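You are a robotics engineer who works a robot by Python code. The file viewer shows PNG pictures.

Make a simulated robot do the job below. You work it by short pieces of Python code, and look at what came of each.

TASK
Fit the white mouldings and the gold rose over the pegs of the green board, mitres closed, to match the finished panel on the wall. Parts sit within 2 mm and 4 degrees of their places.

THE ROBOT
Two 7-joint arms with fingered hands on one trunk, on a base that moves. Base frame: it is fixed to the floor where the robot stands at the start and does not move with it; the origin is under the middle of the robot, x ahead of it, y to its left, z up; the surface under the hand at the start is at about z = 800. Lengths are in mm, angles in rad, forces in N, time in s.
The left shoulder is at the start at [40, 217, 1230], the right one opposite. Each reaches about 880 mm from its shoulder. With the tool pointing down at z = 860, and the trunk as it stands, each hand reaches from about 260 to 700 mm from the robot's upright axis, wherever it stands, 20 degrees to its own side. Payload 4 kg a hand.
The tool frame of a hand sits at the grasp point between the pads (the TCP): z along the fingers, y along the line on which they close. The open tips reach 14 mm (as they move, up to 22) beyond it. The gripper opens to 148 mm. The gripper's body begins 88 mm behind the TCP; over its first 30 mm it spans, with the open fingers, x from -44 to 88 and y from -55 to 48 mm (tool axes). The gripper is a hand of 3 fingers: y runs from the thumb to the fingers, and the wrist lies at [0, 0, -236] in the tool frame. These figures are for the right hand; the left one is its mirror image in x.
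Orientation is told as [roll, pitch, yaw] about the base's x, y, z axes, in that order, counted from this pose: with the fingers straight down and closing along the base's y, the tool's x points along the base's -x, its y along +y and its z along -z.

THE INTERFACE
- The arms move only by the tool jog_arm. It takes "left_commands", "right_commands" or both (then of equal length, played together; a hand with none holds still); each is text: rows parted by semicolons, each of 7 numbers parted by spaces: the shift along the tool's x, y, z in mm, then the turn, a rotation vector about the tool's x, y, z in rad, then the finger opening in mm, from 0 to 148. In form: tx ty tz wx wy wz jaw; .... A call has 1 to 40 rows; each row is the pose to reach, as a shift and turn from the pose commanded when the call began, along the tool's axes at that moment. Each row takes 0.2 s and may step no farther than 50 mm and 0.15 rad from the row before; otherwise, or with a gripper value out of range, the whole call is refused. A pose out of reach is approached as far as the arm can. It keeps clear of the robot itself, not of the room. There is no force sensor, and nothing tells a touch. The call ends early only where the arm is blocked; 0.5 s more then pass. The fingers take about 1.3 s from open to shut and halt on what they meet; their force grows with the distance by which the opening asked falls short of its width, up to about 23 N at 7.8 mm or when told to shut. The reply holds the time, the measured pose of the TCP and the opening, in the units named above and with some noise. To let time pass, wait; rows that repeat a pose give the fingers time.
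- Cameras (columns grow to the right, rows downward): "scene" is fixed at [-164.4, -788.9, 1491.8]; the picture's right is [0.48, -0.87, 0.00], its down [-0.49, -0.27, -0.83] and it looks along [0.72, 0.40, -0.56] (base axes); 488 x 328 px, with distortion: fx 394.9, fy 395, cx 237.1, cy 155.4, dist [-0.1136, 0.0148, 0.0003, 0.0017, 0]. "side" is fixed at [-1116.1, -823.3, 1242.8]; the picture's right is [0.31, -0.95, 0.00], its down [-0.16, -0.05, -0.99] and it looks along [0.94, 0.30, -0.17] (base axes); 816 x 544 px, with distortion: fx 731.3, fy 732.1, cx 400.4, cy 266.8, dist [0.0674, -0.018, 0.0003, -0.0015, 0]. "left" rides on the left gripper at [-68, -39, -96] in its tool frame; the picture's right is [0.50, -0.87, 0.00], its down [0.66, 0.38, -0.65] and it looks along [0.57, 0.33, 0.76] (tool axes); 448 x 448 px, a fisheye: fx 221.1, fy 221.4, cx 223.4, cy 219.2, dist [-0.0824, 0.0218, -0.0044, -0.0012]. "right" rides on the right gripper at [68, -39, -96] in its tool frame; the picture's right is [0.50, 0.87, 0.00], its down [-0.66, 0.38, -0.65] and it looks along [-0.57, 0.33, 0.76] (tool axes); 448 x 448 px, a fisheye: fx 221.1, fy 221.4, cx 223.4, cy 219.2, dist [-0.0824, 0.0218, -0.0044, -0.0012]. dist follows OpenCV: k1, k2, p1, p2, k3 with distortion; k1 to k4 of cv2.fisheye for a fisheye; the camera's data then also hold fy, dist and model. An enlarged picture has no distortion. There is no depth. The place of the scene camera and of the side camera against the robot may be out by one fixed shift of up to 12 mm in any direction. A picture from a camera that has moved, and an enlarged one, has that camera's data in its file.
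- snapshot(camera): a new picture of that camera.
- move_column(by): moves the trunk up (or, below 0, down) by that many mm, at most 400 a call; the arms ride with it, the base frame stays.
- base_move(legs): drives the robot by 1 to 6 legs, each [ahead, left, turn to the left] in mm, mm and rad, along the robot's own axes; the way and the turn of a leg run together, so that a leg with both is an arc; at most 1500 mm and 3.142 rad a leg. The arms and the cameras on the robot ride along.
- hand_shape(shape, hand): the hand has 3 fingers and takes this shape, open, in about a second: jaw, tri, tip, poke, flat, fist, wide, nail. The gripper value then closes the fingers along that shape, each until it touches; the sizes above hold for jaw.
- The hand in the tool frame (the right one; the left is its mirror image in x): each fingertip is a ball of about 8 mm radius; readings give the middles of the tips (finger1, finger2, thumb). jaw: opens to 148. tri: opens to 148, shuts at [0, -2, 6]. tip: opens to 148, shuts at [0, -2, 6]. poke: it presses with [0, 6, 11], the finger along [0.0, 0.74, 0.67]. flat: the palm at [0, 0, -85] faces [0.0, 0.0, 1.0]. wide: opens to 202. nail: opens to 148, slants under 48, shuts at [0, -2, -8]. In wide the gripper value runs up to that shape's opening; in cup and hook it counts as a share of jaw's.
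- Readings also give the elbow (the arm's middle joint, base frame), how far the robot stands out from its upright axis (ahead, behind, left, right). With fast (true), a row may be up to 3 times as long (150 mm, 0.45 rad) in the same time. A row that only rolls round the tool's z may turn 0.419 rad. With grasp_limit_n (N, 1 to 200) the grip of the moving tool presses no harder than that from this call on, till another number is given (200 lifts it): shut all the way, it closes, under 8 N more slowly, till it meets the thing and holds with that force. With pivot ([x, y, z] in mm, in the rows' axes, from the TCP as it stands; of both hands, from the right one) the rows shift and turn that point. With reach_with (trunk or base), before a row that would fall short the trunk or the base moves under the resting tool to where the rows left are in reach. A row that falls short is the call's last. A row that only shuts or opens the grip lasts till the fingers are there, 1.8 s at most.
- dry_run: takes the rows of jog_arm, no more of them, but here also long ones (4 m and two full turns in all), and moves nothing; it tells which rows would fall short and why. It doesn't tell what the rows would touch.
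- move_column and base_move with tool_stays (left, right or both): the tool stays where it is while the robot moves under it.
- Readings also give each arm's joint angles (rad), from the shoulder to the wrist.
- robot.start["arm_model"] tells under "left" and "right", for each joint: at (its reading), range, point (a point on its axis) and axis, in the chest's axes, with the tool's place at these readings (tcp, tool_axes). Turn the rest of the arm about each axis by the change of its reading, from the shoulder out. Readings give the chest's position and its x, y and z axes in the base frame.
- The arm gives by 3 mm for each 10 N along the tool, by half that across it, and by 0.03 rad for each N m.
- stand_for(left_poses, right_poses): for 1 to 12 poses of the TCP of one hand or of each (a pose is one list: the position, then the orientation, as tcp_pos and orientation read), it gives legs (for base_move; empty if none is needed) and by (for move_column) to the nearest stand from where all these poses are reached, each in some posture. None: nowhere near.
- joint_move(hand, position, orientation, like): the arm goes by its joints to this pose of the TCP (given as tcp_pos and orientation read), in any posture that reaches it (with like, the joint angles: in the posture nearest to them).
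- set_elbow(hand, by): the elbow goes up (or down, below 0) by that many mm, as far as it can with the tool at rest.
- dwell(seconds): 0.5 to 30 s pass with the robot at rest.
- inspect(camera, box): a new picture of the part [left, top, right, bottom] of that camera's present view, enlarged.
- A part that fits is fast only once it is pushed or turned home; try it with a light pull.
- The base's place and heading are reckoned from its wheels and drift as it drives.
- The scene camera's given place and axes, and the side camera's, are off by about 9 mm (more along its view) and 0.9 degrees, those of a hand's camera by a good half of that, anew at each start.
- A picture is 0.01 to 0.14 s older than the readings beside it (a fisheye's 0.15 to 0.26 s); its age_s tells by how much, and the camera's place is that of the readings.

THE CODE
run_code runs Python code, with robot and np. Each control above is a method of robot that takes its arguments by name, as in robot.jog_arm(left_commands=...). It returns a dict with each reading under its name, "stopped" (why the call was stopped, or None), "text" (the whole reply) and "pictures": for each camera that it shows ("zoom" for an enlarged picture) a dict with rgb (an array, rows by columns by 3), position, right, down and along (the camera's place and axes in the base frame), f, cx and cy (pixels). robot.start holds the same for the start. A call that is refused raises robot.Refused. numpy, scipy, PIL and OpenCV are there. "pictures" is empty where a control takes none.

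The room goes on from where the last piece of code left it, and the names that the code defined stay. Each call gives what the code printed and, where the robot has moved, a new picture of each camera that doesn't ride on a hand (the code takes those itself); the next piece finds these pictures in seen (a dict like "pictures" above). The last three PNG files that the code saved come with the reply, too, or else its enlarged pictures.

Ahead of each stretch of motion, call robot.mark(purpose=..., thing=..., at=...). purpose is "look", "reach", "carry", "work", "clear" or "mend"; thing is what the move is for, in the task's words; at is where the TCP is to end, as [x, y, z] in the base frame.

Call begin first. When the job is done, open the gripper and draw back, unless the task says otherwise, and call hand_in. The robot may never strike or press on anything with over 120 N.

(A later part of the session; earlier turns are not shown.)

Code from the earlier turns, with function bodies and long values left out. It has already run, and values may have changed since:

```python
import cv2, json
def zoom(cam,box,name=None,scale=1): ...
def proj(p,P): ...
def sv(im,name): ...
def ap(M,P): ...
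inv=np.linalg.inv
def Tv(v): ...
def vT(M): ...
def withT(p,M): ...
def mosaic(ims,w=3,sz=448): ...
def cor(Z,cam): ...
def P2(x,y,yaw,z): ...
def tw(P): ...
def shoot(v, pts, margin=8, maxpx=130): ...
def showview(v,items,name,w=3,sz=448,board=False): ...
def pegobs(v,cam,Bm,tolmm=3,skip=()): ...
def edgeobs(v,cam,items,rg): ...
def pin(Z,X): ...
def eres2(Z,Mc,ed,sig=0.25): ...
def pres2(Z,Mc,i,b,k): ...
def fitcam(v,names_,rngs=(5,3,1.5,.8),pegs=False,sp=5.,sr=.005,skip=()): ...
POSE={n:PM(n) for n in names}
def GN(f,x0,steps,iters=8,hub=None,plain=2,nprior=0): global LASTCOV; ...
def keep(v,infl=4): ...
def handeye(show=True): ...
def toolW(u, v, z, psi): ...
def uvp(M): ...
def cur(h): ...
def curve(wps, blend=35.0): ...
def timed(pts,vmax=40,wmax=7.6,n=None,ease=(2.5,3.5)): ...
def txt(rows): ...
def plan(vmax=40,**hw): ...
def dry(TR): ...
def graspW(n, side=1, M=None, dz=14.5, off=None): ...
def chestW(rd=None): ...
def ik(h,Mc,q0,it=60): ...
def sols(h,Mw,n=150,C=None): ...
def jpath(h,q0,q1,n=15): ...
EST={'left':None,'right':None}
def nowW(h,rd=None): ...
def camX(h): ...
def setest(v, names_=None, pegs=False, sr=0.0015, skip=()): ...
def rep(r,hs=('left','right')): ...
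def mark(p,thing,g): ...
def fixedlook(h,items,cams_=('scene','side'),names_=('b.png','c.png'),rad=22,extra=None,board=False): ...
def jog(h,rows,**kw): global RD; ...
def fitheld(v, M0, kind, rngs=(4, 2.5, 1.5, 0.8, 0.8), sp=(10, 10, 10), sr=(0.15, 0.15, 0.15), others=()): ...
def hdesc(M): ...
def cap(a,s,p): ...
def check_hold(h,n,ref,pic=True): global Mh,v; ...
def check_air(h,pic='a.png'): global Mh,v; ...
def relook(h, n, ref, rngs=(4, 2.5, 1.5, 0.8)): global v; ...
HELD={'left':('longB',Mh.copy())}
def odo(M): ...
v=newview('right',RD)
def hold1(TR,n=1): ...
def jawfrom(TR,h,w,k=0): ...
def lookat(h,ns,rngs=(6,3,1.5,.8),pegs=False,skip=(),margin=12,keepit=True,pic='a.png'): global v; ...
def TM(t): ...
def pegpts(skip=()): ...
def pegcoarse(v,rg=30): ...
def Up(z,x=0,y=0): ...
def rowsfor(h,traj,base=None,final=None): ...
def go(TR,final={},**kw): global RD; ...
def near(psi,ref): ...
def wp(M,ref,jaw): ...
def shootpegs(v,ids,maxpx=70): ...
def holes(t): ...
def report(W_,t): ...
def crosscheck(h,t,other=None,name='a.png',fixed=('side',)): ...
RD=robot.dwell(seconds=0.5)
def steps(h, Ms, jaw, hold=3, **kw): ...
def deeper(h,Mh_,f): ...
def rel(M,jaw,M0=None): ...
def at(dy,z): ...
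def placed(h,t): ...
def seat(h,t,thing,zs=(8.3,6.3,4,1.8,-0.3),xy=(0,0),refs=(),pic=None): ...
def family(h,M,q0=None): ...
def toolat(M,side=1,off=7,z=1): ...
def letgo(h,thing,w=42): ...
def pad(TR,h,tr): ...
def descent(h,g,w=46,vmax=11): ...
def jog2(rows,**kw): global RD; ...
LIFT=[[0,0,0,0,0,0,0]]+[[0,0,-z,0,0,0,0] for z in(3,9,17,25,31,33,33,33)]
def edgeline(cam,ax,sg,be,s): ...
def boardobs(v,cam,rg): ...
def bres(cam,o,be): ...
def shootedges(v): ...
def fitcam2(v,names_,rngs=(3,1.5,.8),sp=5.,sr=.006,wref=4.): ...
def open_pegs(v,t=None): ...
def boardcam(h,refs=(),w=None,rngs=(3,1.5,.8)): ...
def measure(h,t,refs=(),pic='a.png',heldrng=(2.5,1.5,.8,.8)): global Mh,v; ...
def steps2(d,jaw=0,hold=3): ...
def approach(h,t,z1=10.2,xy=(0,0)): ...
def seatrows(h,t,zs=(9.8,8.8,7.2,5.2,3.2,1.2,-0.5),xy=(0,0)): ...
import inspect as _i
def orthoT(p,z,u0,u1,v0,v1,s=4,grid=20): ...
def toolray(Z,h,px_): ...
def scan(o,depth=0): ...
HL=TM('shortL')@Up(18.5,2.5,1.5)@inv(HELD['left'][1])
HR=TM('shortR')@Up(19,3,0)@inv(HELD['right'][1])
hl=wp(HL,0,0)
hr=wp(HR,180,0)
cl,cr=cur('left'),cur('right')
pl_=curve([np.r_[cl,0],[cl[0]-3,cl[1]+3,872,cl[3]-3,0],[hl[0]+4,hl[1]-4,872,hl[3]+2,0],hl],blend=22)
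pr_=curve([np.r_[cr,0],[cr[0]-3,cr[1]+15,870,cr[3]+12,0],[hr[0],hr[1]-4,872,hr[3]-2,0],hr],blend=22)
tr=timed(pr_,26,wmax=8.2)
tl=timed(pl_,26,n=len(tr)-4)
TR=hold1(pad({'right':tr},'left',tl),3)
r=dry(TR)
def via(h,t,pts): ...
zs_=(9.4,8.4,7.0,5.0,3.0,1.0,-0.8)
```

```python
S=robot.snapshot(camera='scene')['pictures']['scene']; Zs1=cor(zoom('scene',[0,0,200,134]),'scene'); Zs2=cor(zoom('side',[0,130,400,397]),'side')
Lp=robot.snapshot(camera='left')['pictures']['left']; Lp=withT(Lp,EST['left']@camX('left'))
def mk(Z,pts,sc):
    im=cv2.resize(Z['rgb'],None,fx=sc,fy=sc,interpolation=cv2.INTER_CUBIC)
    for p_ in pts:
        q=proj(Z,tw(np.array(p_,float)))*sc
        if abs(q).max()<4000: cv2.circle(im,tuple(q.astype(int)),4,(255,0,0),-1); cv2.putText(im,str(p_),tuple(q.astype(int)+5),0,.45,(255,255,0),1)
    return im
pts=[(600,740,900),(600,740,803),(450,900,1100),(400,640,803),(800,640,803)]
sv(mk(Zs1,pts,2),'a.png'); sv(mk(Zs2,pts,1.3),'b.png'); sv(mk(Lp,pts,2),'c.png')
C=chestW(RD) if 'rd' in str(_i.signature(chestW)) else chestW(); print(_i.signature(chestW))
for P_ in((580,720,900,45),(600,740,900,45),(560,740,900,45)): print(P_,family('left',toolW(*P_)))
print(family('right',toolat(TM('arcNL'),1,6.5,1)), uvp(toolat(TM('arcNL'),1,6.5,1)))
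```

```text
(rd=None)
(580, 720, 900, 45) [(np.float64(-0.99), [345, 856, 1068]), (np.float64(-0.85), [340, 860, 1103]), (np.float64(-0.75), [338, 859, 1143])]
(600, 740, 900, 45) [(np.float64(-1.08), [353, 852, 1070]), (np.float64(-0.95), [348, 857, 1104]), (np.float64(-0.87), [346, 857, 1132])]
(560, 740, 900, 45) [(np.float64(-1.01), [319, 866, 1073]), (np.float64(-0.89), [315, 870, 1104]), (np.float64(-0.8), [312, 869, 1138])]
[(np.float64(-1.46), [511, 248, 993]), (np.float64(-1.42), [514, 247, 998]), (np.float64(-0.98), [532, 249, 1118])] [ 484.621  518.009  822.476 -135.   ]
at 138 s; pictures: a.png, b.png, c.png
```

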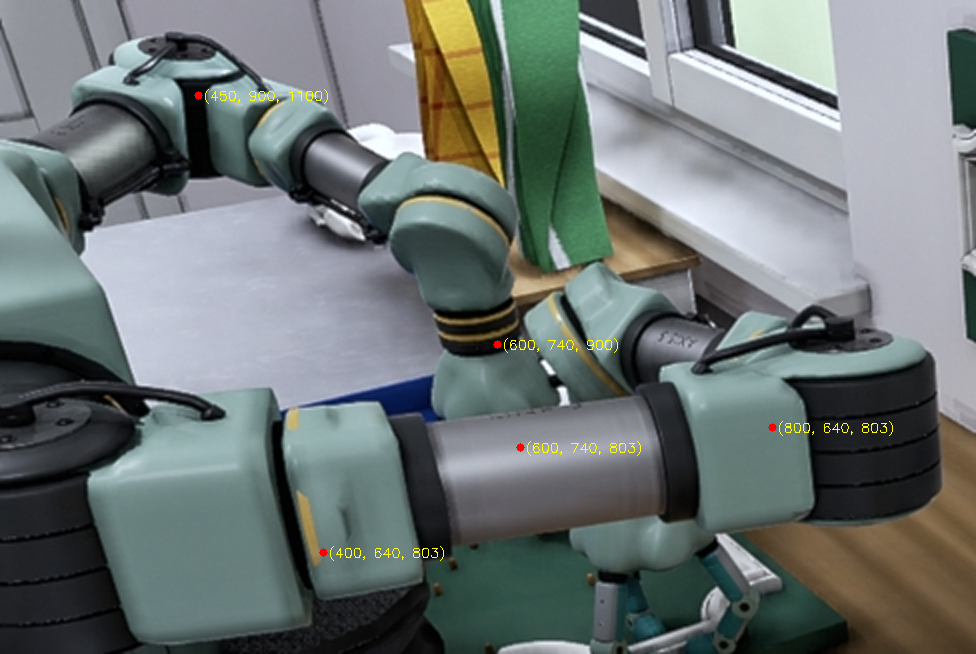

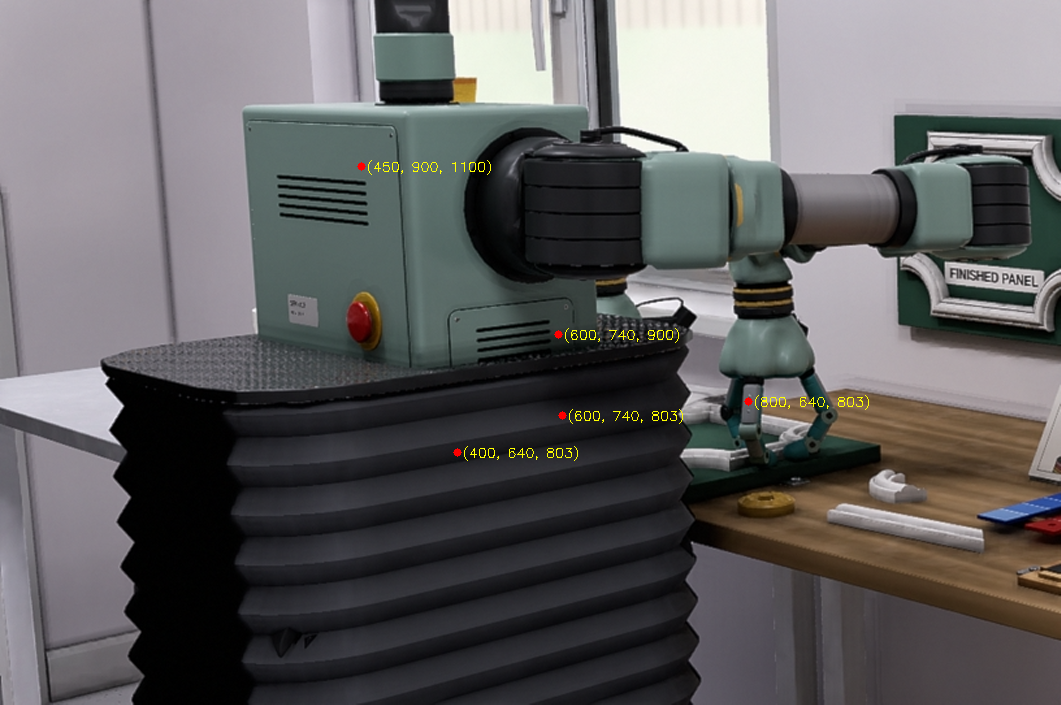

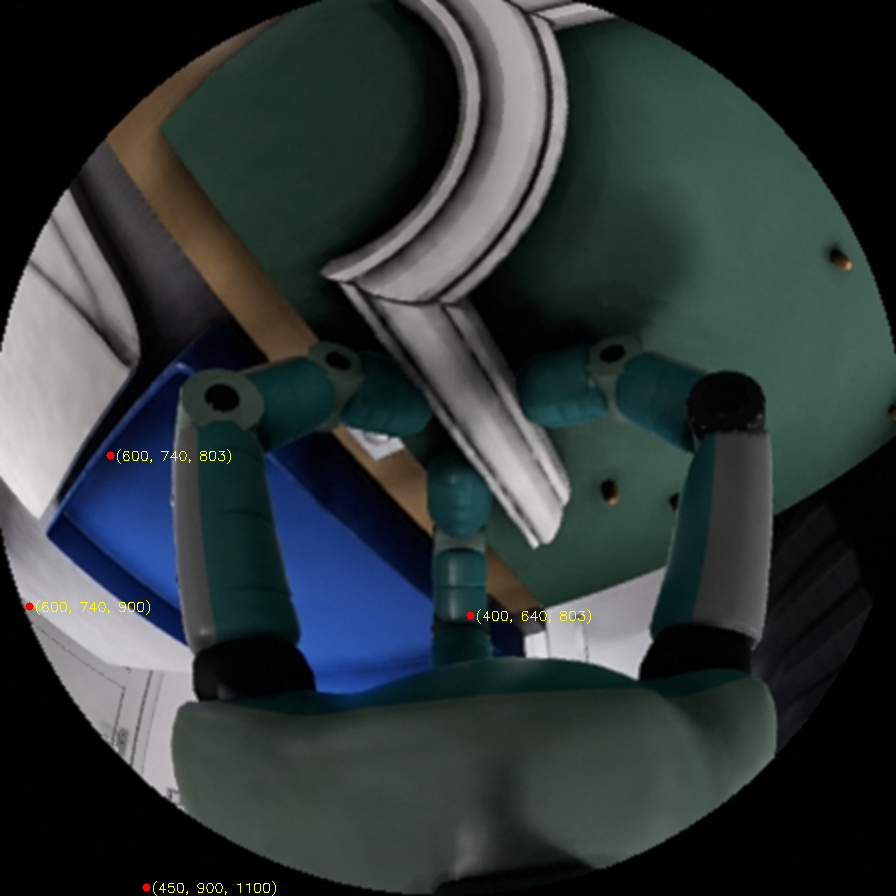

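```python
for h,t,xy in(('left','shortL',(-0.1,0.5)),('right','shortR',(0.4,0.2))):
    n=HELD[h][0]; placed(h,t); POSE[n]=TM(t)@P2(xy[0],xy[1],0,0)
mark('clear','short white mouldings',cur('right')+[0,0,40,0])
jog2({h:[[0,0,-0.6,0,0,0,42]] for h in('left','right')})
gA=graspW('arcA',1,off=6.5,dz=0.9); gA[3]=near(gA[3],64); print(gA)
cl,cr=cur('left'),cur('right')
pl_=curve([np.r_[cl,42],[cl[0],cl[1],890,cl[3],42],[580,730,930,45,46]],blend=35)
pr_=curve([np.r_[cr,42],[cr[0],cr[1],878,cr[3],42],[gA[0]-2,gA[1]+14,872,gA[3]+10,46],[gA[0],gA[1],gA[2]+27,gA[3],46]],blend=25)
tr=timed(pr_,24,wmax=8.2); tl=timed(pl_,26,n=len(tr))
TR=hold1({'left':tl,'right':tr},3); print(np.round(np.hstack([TR['left'][:,:4],TR['right'][:,:4]])))
r=dry(TR)
if 'every row is in reach' in r['text']:
    mark('reach','white corner moulding',gA)
    go(TR)
    lookat('right',['arcA','rose','longA'],keepit=False,pic='a.png')
```

```text
t 139.7 stopped None chest z 1104.5
  left [540.827 566.046 821.574  -0.202] read [715.9, 306.2, 818.0] [0.002, -0.019, -0.409] w 41.1 q [1.635, 1.005, -1.838, 2.244, -2.197, 1.651, -0.829] elbow [ 413.  816. 1117.] tips [[-22.9, 13.4, -8.6], [22.9, 12.4, -8.6], [-0.3, -30.2, -7.7]]
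  right [540.976 280.252 821.857 180.475] read [604.1, 46.0, 818.4] [0.02, 0.019, 2.742] w 45.4 q [1.534, 0.297, -1.695, 2.056, -2.246, 1.801, -0.363] elbow [ 561.    8. 1092.] tips [[24.9, 14.6, -8.0], [-24.5, 14.9, -8.1], [-0.3, -33.7, -8.3]]
[557.644 145.636 803.933  63.604]
[[541. 566. 824.  -0. 541. 280. 826. 180.]
 [541. 566. 832.  -0. 541. 280. 840. 180.]
 [541. 566. 845.  -0. 541. 279. 862. 180.]
 [541. 566. 859.  -0. 542. 271. 874. 172.]
 [541. 569. 872.   0. 543. 262. 877. 164.]
 [543. 575. 884.   2. 544. 253. 877. 156.]
 [545. 585. 893.   5. 545. 244. 876. 149.]
 [548. 598. 898.   9. 546. 236. 876. 141.]
 [551. 611. 901.  12. 547. 227. 875. 133.]
 [555. 623. 904.  16. 549. 218. 875. 125.]
 [558. 636. 907.  19. 550. 209. 874. 117.]
 [561. 649. 910.  23. 551. 200. 874. 110.]
 [564. 662. 913.  26. 552. 192. 874. 102.]
 [567. 675. 917.  30. 553. 183. 873.  94.]
 [570. 688. 920.  33. 554. 174. 872.  86.]
 [573. 701. 923.  37. 555. 165. 868.  78.]
 [576. 713. 926.  40. 556. 156. 858.  71.]
 [578. 723. 928.  43. 557. 150. 843.  67.]
 [580. 728. 930.  44. 557. 147. 834.  64.]
 [580. 730. 930.  45. 558. 146. 831.  64.]
 [580. 730. 930.  45. 558. 146. 831.  64.]
 [580. 730. 930.  45. 558. 146. 831.  64.]
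 [580. 730. 930.  45. 558. 146. 831.  64.]]
23 rows: every row is in reach
left fingertips at the last pose, as now bent (base frame): [[834.0, 463.0, 935.0], [792.0, 446.0, 936.0], [829.0, 414.0, 934.0]]
right fingertips at the last pose, as now bent (base frame): [[536.0, -90.0, 836.0], [574.0, -58.0, 836.0], [586.0, -110.0, 836.0]]
t 144.5 stopped None chest z 1106.6
  left [580.756 730.493 931.061  44.893] read [817.8, 441.7, 927.0] [0.001, -0.002, 0.378] w 47.5 q [1.894, 1.258, -1.791, 1.857, -2.115, 1.991, -0.862] elbow [ 331.  858. 1151.] tips [[-26.9, 14.4, -8.1], [26.9, 14.8, -7.9], [0.4, -31.2, -8.3]]
  right [557.666 143.832 830.256  63.941] read [565.3, -85.8, 827.5] [0.006, 0.006, 0.708] w 46.9 q [1.3, 0.691, -1.374, 2.164, -2.45, 2.112, 1.183] elbow [ 495. -121. 1037.] tips [[27.5, 15.1, -8.1], [-25.3, 15.4, -7.6], [-0.1, -30.6, -8.2]]
  miss left [ 0.756  0.493  1.061 -0.107]
  miss right [ 0.022 -1.804 -0.677  0.338]
hand [557.921 146.678 832.13   63.905] reading [559.269 148.79  830.714  63.928] res 0.25 (132, 0)
at 145 s; pictures: scene, side, a.png
```

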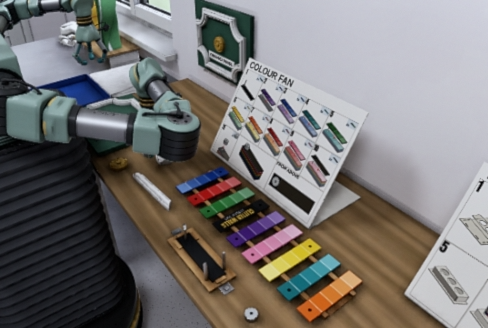

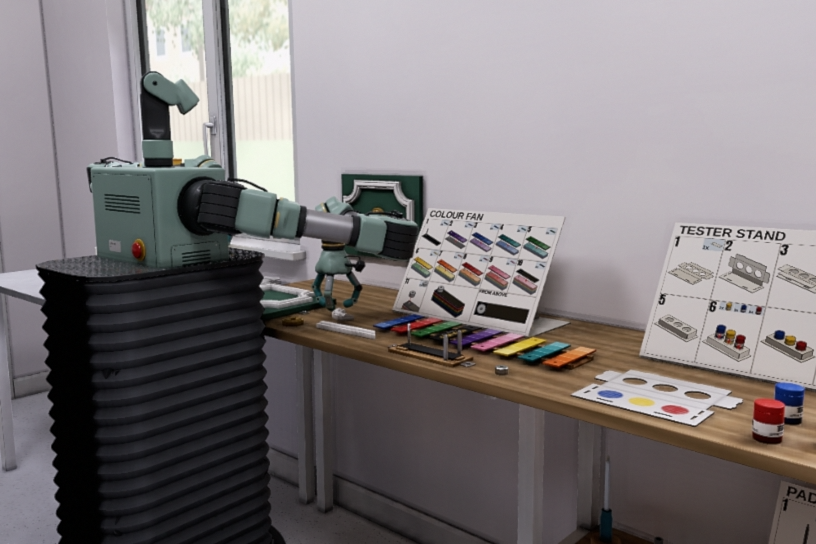

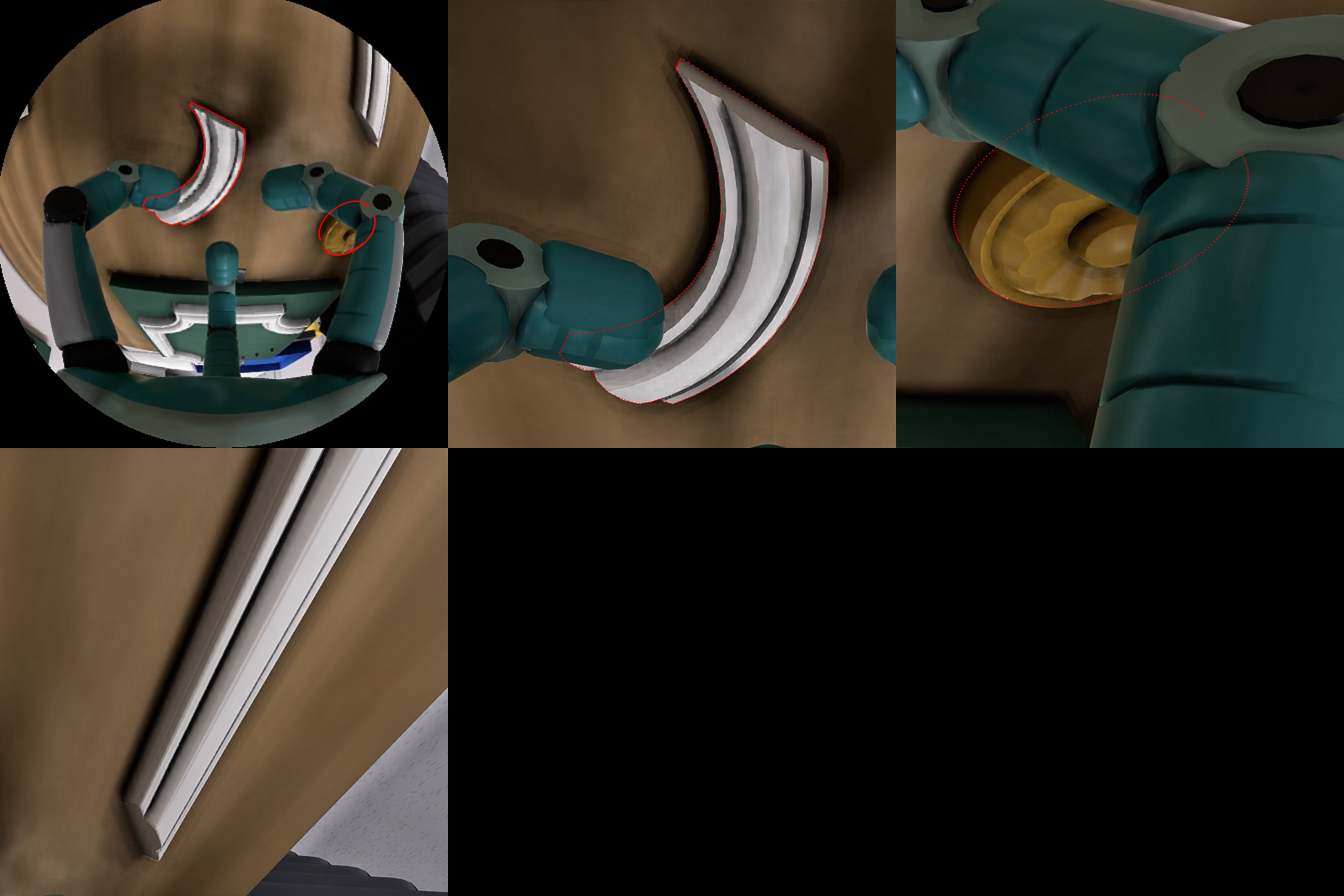

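```python
tr=timed(curve([np.r_[cur('right'),46],[gA[0],gA[1],gA[2]+16,gA[3],46],[gA[0],gA[1],gA[2]-.2,gA[3],46]],blend=6),9)
go(hold1({'right':tr},3))
lookat('right',['arcA','rose'],keepit=False,pic='a.png'); print(hdesc(inv(nowW('right'))@POSE['arcA']))
```

```text
t 146.6 stopped None chest z 1106.6
  right [557.984 145.924 805.328  63.504] read [565.0, -86.6, 800.7] [-0.003, 0.002, 0.701] w 47.5 q [1.241, 0.698, -1.4, 2.161, -2.506, 2.063, 1.204] elbow [ 488. -124. 1021.] tips [[27.5, 15.1, -8.1], [-25.3, 15.4, -7.6], [-0.1, -30.6, -8.2]]
  miss right [ 0.34   0.288  1.594 -0.1  ]
hand [557.008 145.175 804.02   63.456] reading [559.311 147.937 803.914  63.527] res 0.21 (142, 0)
[ -0.713  -6.86    1.003  -0.036   0.133 -89.853]
at 147 s; pictures: scene, side, a.png
```

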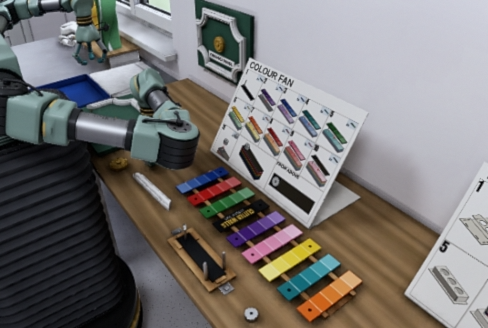

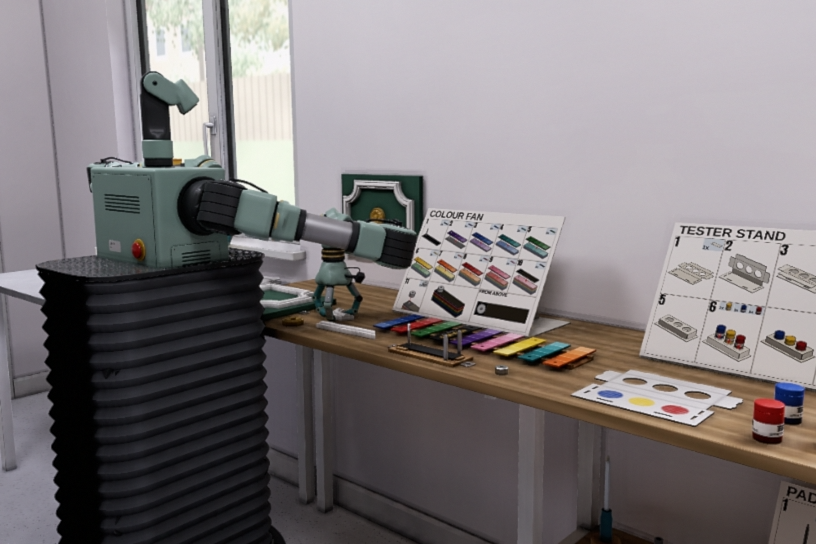

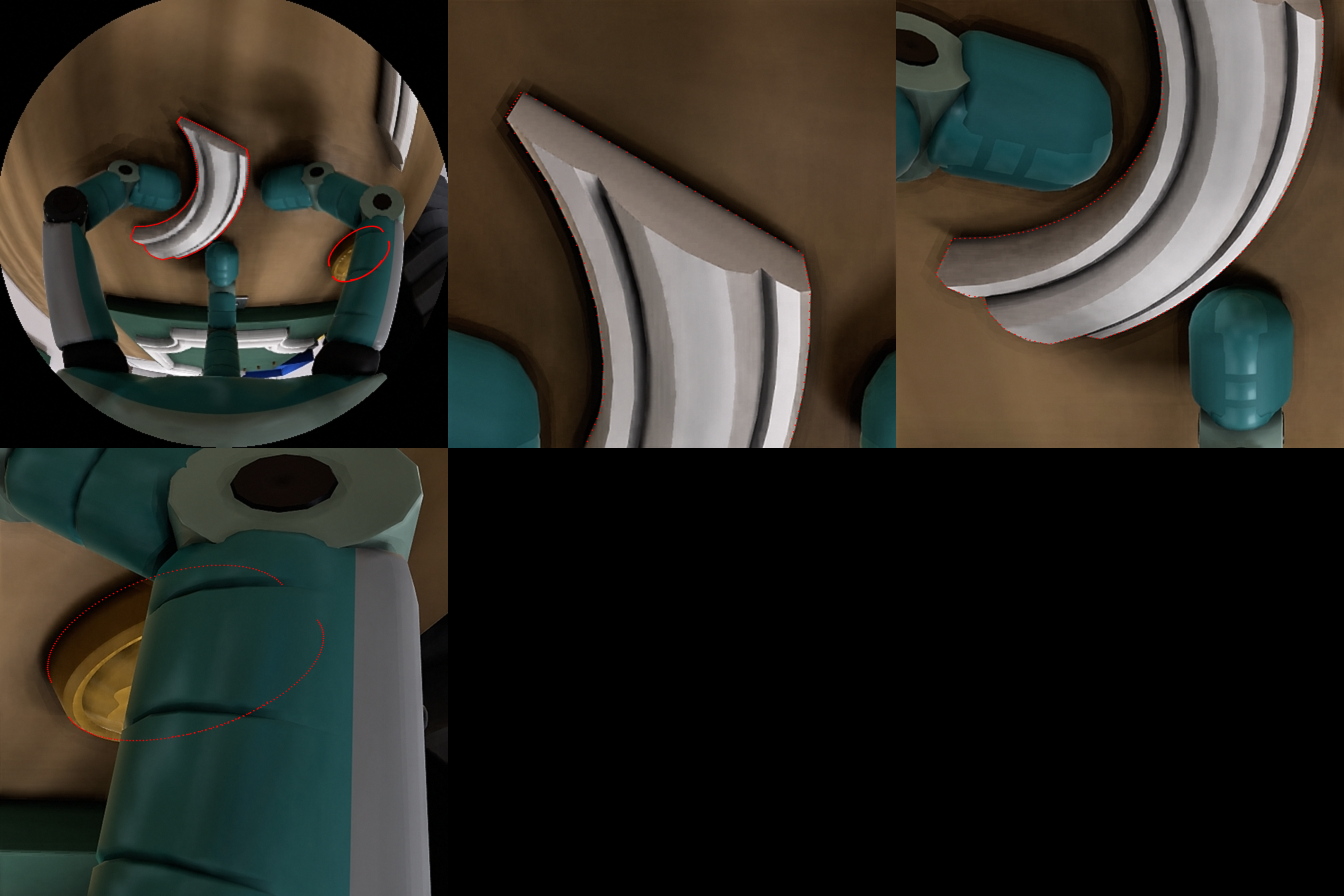

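```python
HELD['right']=('arcA',inv(nowW('right'))@POSE['arcA'])
mark('carry','white corner moulding',uvp(toolat(TM('arcNL'),1,6.5,1)))
jog('right',LIFT,grasp_limit_n=5); check_air('right','a.png')
HR=TM('arcNL')@Up(14,0,4)@inv(HELD['right'][1]); hr=wp(HR,225,0); cr=cur('right'); print(hr)
pr_=curve([np.r_[cr,0],[cr[0]-3,cr[1]+22,872,cr[3]+12,0],[hr[0]+1,hr[1]-8,872,hr[3]-2,0],hr],blend=24)
TR=hold1({'right':timed(pr_,28,wmax=8.2)},3); print(np.round(TR['right'][:,:4])); r=dry(TR)
```

```text
t 149.2 stopped None chest z 1107.8
  right [555.191 144.969 836.119  63.456] read [563.3, -86.0, 832.8] [-0.003, 0.004, 0.701] w 24.6 q [1.297, 0.695, -1.353, 2.183, -2.466, 2.14, 1.183] elbow [ 496. -123. 1036.] tips [[16.6, 10.0, -8.0], [-14.7, 8.3, -8.9], [0.1, -22.1, -8.4]]
in hand [ -2.168  -6.843   0.668   0.902  -0.55  -95.089] was [ -0.713  -6.86    1.003  -0.036   0.133 -89.853] 0.3 113
[np.float64(483.8230162894084), np.float64(517.0459876950566), np.float64(836.2513158662027), np.float64(230.08913015276778), 0]
[[555. 148. 841.  65.]
 [554. 156. 854.  70.]
 [551. 171. 868.  77.]
 [548. 188. 872.  85.]
 [545. 206. 872.  93.]
 [541. 223. 872. 101.]
 [538. 241. 872. 108.]
 [534. 258. 872. 116.]
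 [531. 276. 872. 124.]
 [527. 294. 872. 132.]
 [524. 311. 872. 140.]
 [520. 329. 872. 148.]
 [517. 346. 872. 156.]
 [513. 364. 872. 163.]
 [510. 382. 872. 171.]
 [506. 399. 872. 179.]
 [503. 417. 872. 187.]
 [500. 434. 872. 195.]
 [496. 452. 872. 203.]
 [493. 470. 872. 211.]
 [489. 487. 872. 218.]
 [486. 505. 867. 226.]
 [484. 514. 851. 229.]
 [484. 516. 840. 230.]
 [484. 517. 836. 230.]
 [484. 517. 836. 230.]
 [484. 517. 836. 230.]
 [484. 517. 836. 230.]]
28 rows: every row is in reach
right fingertips at the last pose, as now bent (base frame): [[666.0, 282.0, 840.0], [638.0, 269.0, 841.0], [637.0, 304.0, 840.0]]
at 149 s; pictures: scene, side, a.png
```

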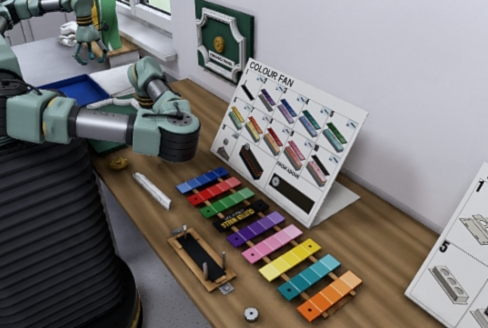

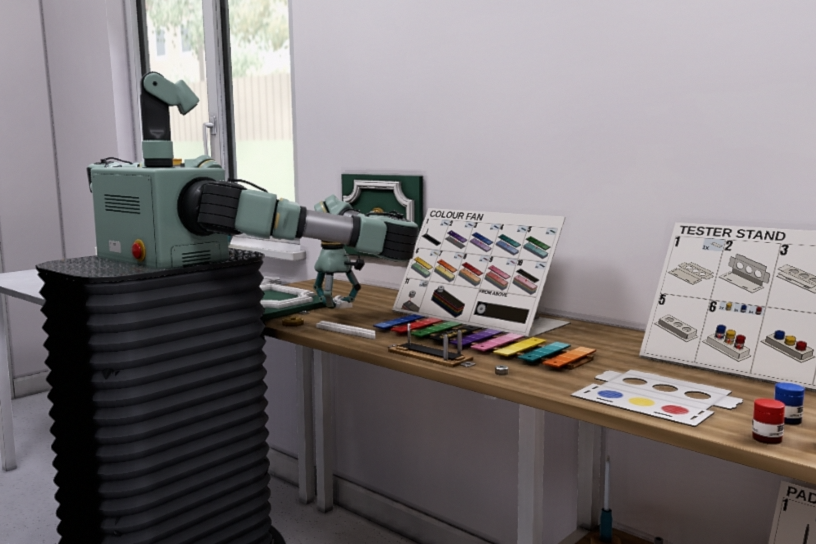

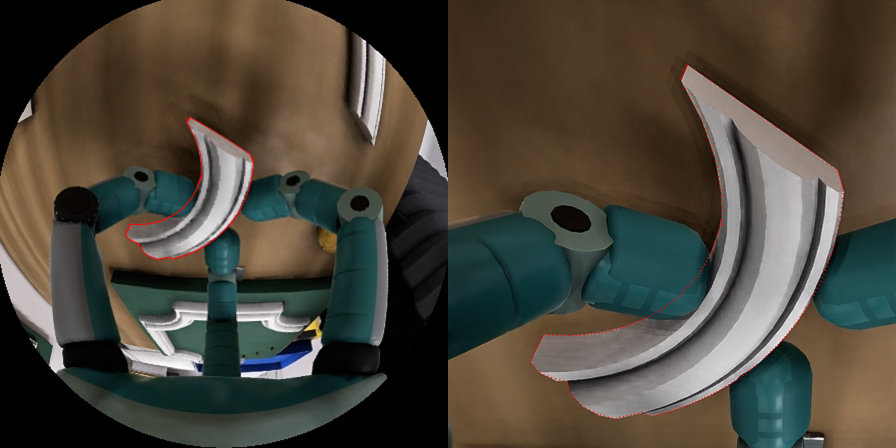

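```python
go(TR,final={'right':HR})
measure('right','arcNL',['shortB','arcC','arcB'],pic='a.png')
```

```text
t 154.9 stopped None chest z 1104.3
  right [485.66  518.409 836.971 229.967] read [647.1, 284.5, 832.7] [0.015, 0.014, -2.676] w 25.2 q [1.623, -0.367, -1.73, 1.503, -2.044, 1.681, -1.079] elbow [ 532.  247. 1123.] tips [[15.7, 9.4, -9.2], [-14.7, 8.3, -8.9], [0.1, -22.1, -8.4]]
  miss right [ 1.837  1.363  0.72  -0.122]
  right tcp sd 0.54 pegs [(16, 0.24)] edges [(0, -1, 11, -0.05), (0, -1, 22, -0.02), (0, -1, 7, -0.04), (0, -1, 45, -0.04), (0, -1, 6, -0.01), (1, -1, 4, 0.34), (0, 1, 14, -0.11)] refs [('shortB', 32, 0.04), ('arcC', 7, 1.09), ('arcB', 10, 0.28), ('shortB', 55, 0.05), ('shortB', 50, 0.08), ('arcB', 56, 0.24), ('arcC', 26, 0.57), ('shortB', 67, 0.1), ('arcB', 58, 0.16)]
in hand [ -1.929  -7.112   0.756  -1.431  -1.479 -93.985] 0.35 113 | hand [487.977 518.612 836.509 229.962] reading [ 487.521  521.168  835.914 -129.961]
 part vs place: shift [-1.541 -0.276 14.129] rot deg [-2.27  -0.562  0.974] holes [[-1.83, -0.24, 13.48], [-1.26, -0.21, 14.83]]
at 155 s; pictures: scene, side, a.png
```

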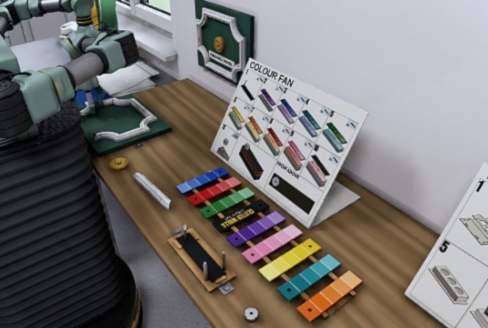

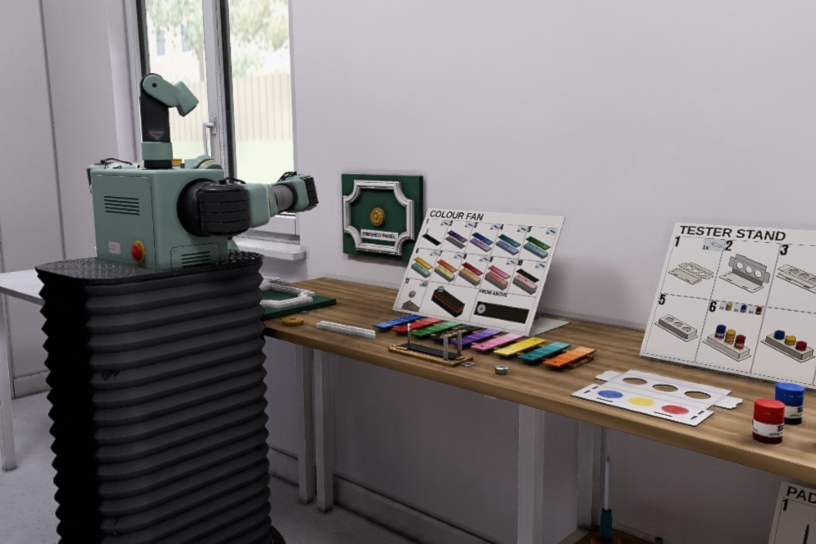

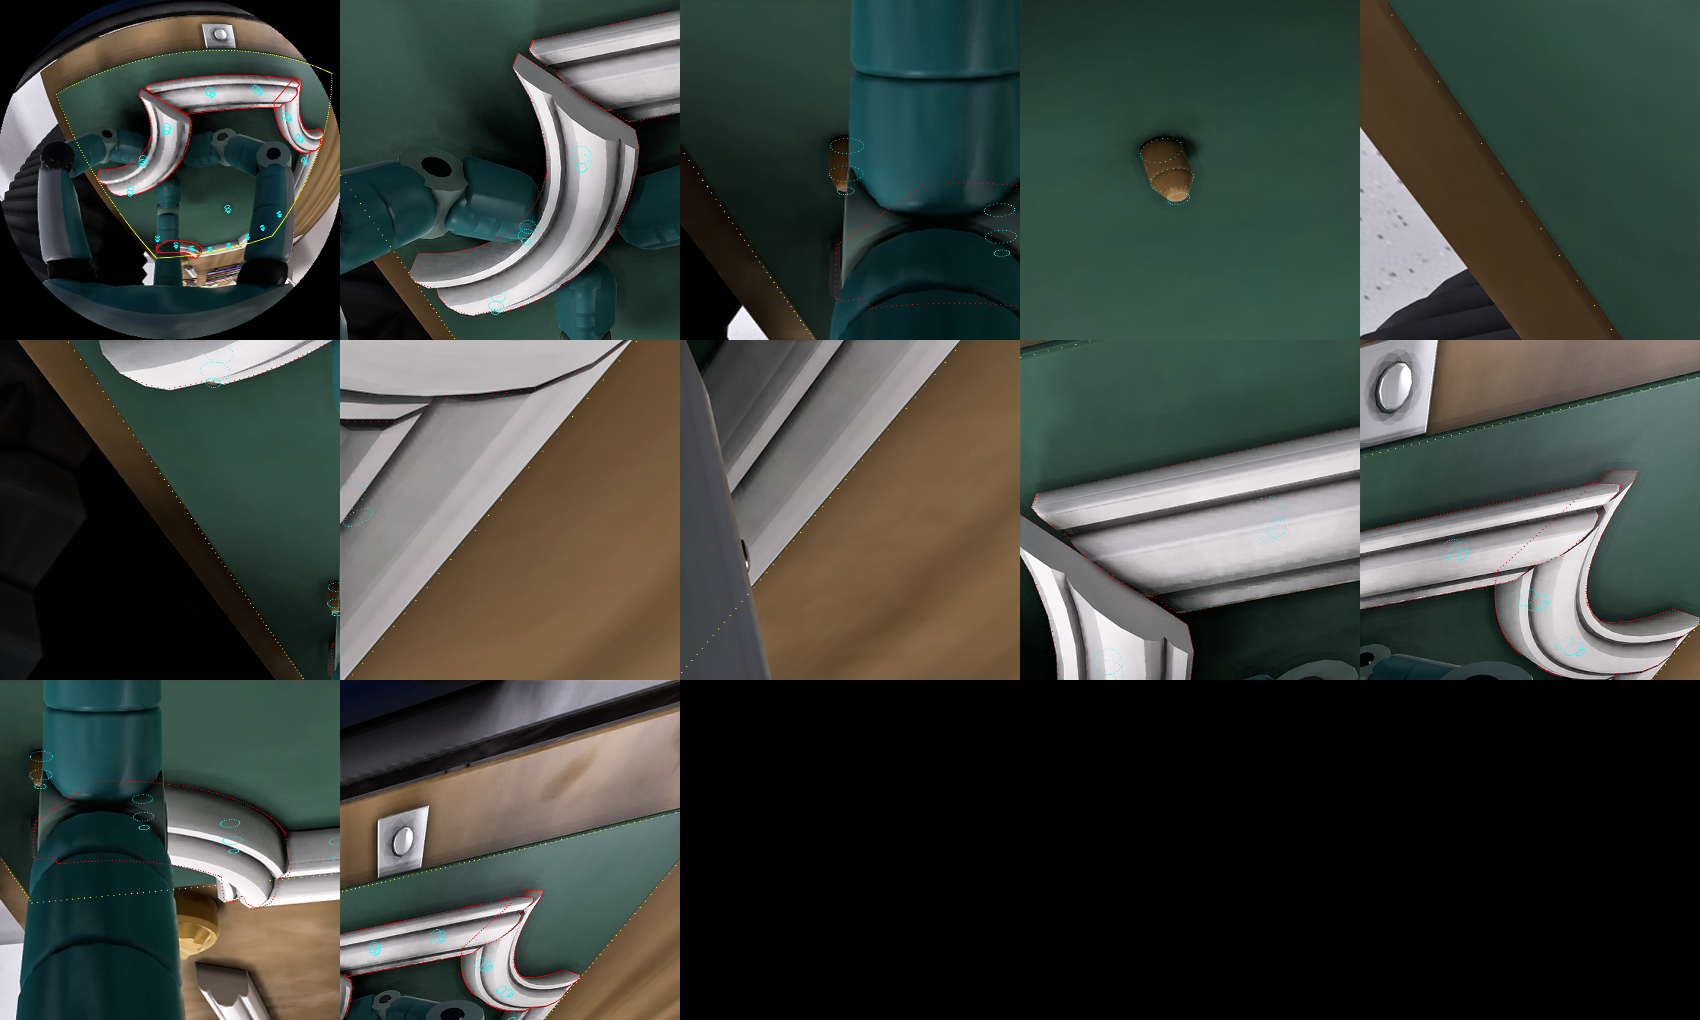

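```python
Mh=HELD['right'][1]; d=vT(inv(TM('arcNL'))@nowW('right')@Mh)
Ms=[TM('arcNL')@Tv(np.r_[p,d[3:]*f_])@inv(Mh) for p,f_ in(((-1.2,1.6,14.8),1),((-.5,2.8,14),.7),((0,2.4,11.8),.5),((0,1.0,10.5),.4))]
steps('right',Ms,0)
measure('right','arcNL',['shortB','arcB'],pic='a.png')
```

```text
t 156.4 stopped None chest z 1104.3
  right [485.791 517.88  832.907 229.558] read [644.8, 284.7, 829.1] [0.015, -0.006, -2.683] w 25.2 q [1.618, -0.375, -1.737, 1.485, -2.032, 1.688, -1.084] elbow [ 531.  251. 1118.] tips [[17.4, 9.8, -8.4], [-14.7, 8.3, -8.9], [0.1, -22.1, -8.4]]
  right tcp sd 0.59 pegs [(16, 0.1)] edges [(0, -1, 10, 0.01), (0, -1, 6, -0.03), (0, -1, 7, 0.05), (0, -1, 46, -0.05), (0, 1, 10, -0.12)] refs [('shortB', 44, 0.13), ('shortB', 64, 0.1), ('shortB', 46, 0.09), ('arcB', 62, 0.3), ('shortB', 69, 0.1), ('arcB', 66, 0.16)]
in hand [ -1.961  -7.114   0.827  -1.214  -1.086 -93.771] 0.38 106 | hand [486.069 518.016 832.569 229.545] reading [ 485.33   520.44   832.314 -130.362]
 part vs place: shift [-0.601  1.497 10.143] rot deg [-0.781  0.068  0.775] holes [[-0.83, 1.53, 9.91], [-0.37, 1.54, 10.37]]
at 156 s; pictures: scene, side, a.png
```

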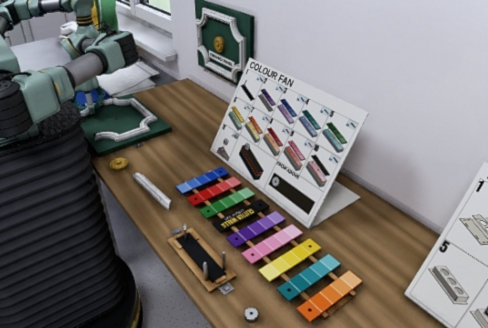

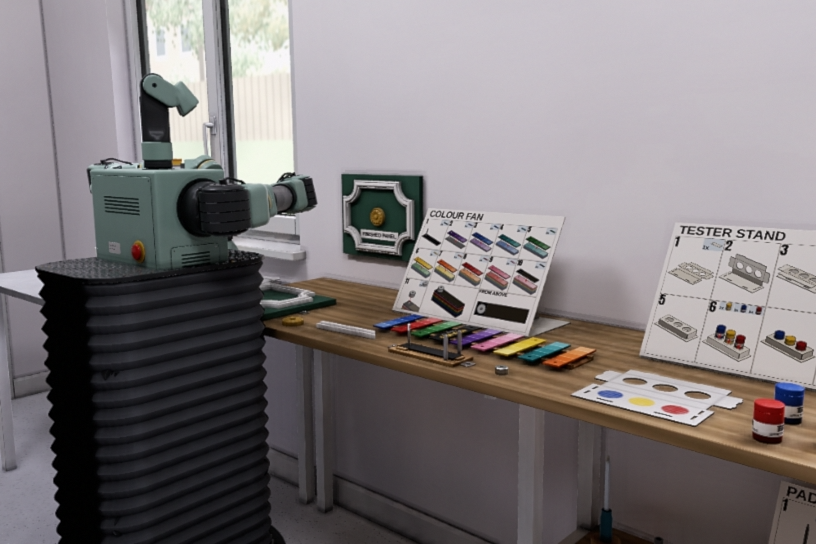

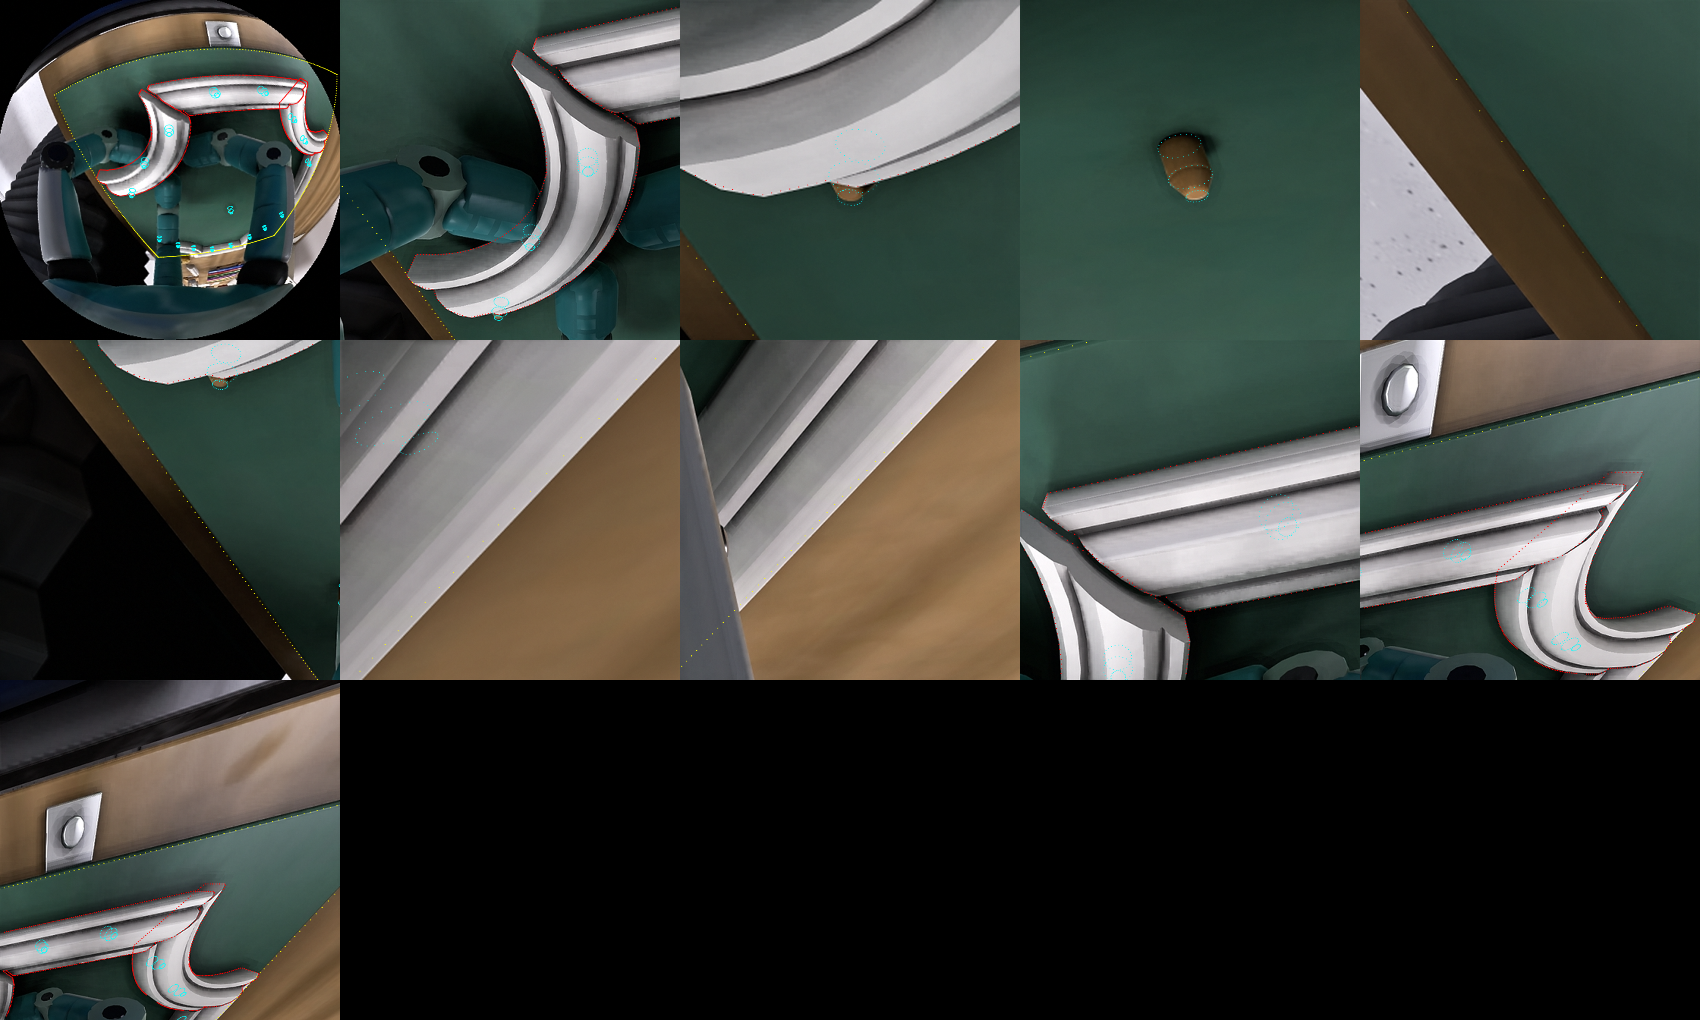

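```python
Mprev=HELD['right'][1].copy()
mark('work','white corner moulding',uvp(TM('arcNL')@inv(Mprev)))
steps('right',seatrows('right','arcNL',(9.8,8.8,7.2,5.2,3.2,1.0,-0.8),(0,0)),0)
measure('right','arcNL',['shortB','arcB'],pic='a.png'); report(EST['right']@Mprev,'arcNL')
Zm=shoot(v,ap(TM('arcNL'),np.array([[15,-37,8.]])+np.array([[-16,0,0],[16,0,0],[0,-10,8],[0,10,8]])),8,200)
sv(mosaic([Z['rgb'] for Z in Zm],2,896),'b.png')
```

```text
t 158.5 stopped None chest z 1104.3
  right [487.346 519.588 821.663 228.393] read [646.6, 285.7, 818.2] [0.018, -0.025, -2.703] w 25.2 q [1.599, -0.389, -1.756, 1.447, -2.026, 1.686, -1.091] elbow [ 526.  253. 1111.] tips [[17.4, 9.8, -8.4], [-14.7, 8.3, -8.9], [0.1, -22.1, -8.4]]
  right tcp sd 0.51 pegs [(8, 0.35), (16, 0.25), (8, 0.38)] edges [(0, -1, 10, -0.04), (0, -1, 7, 0.02), (0, -1, 4, 0.0), (0, -1, 32, 0.04), (0, -1, 35, 0.06), (0, 1, 6, 0.07), (0, 1, 6, -0.04)] refs [('shortB', 23, 0.31), ('shortB', 43, 0.23), ('shortB', 54, 0.17), ('arcB', 44, 0.13), ('shortB', 72, 0.17), ('arcB', 71, 0.12)]
in hand [ -2.363  -7.045   1.314  -0.478  -1.253 -93.633] 0.38 87 | hand [487.073 519.026 822.093 228.583] reading [ 486.586  522.072  821.414 -131.508]
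 part vs place: shift [-0.658  0.384 -0.753] rot deg [ 1.071 -0.148 -0.054] holes [[-0.64, 0.38, -0.43], [-0.67, 0.38, -1.06]]
 part vs place: shift [-0.555 -0.026 -0.28 ] rot deg [ 0.332  0.022 -0.188] holes [[-0.5, -0.04, -0.18], [-0.61, -0.03, -0.38]]
at 159 s; pictures: scene, side, a.png, b.png
```

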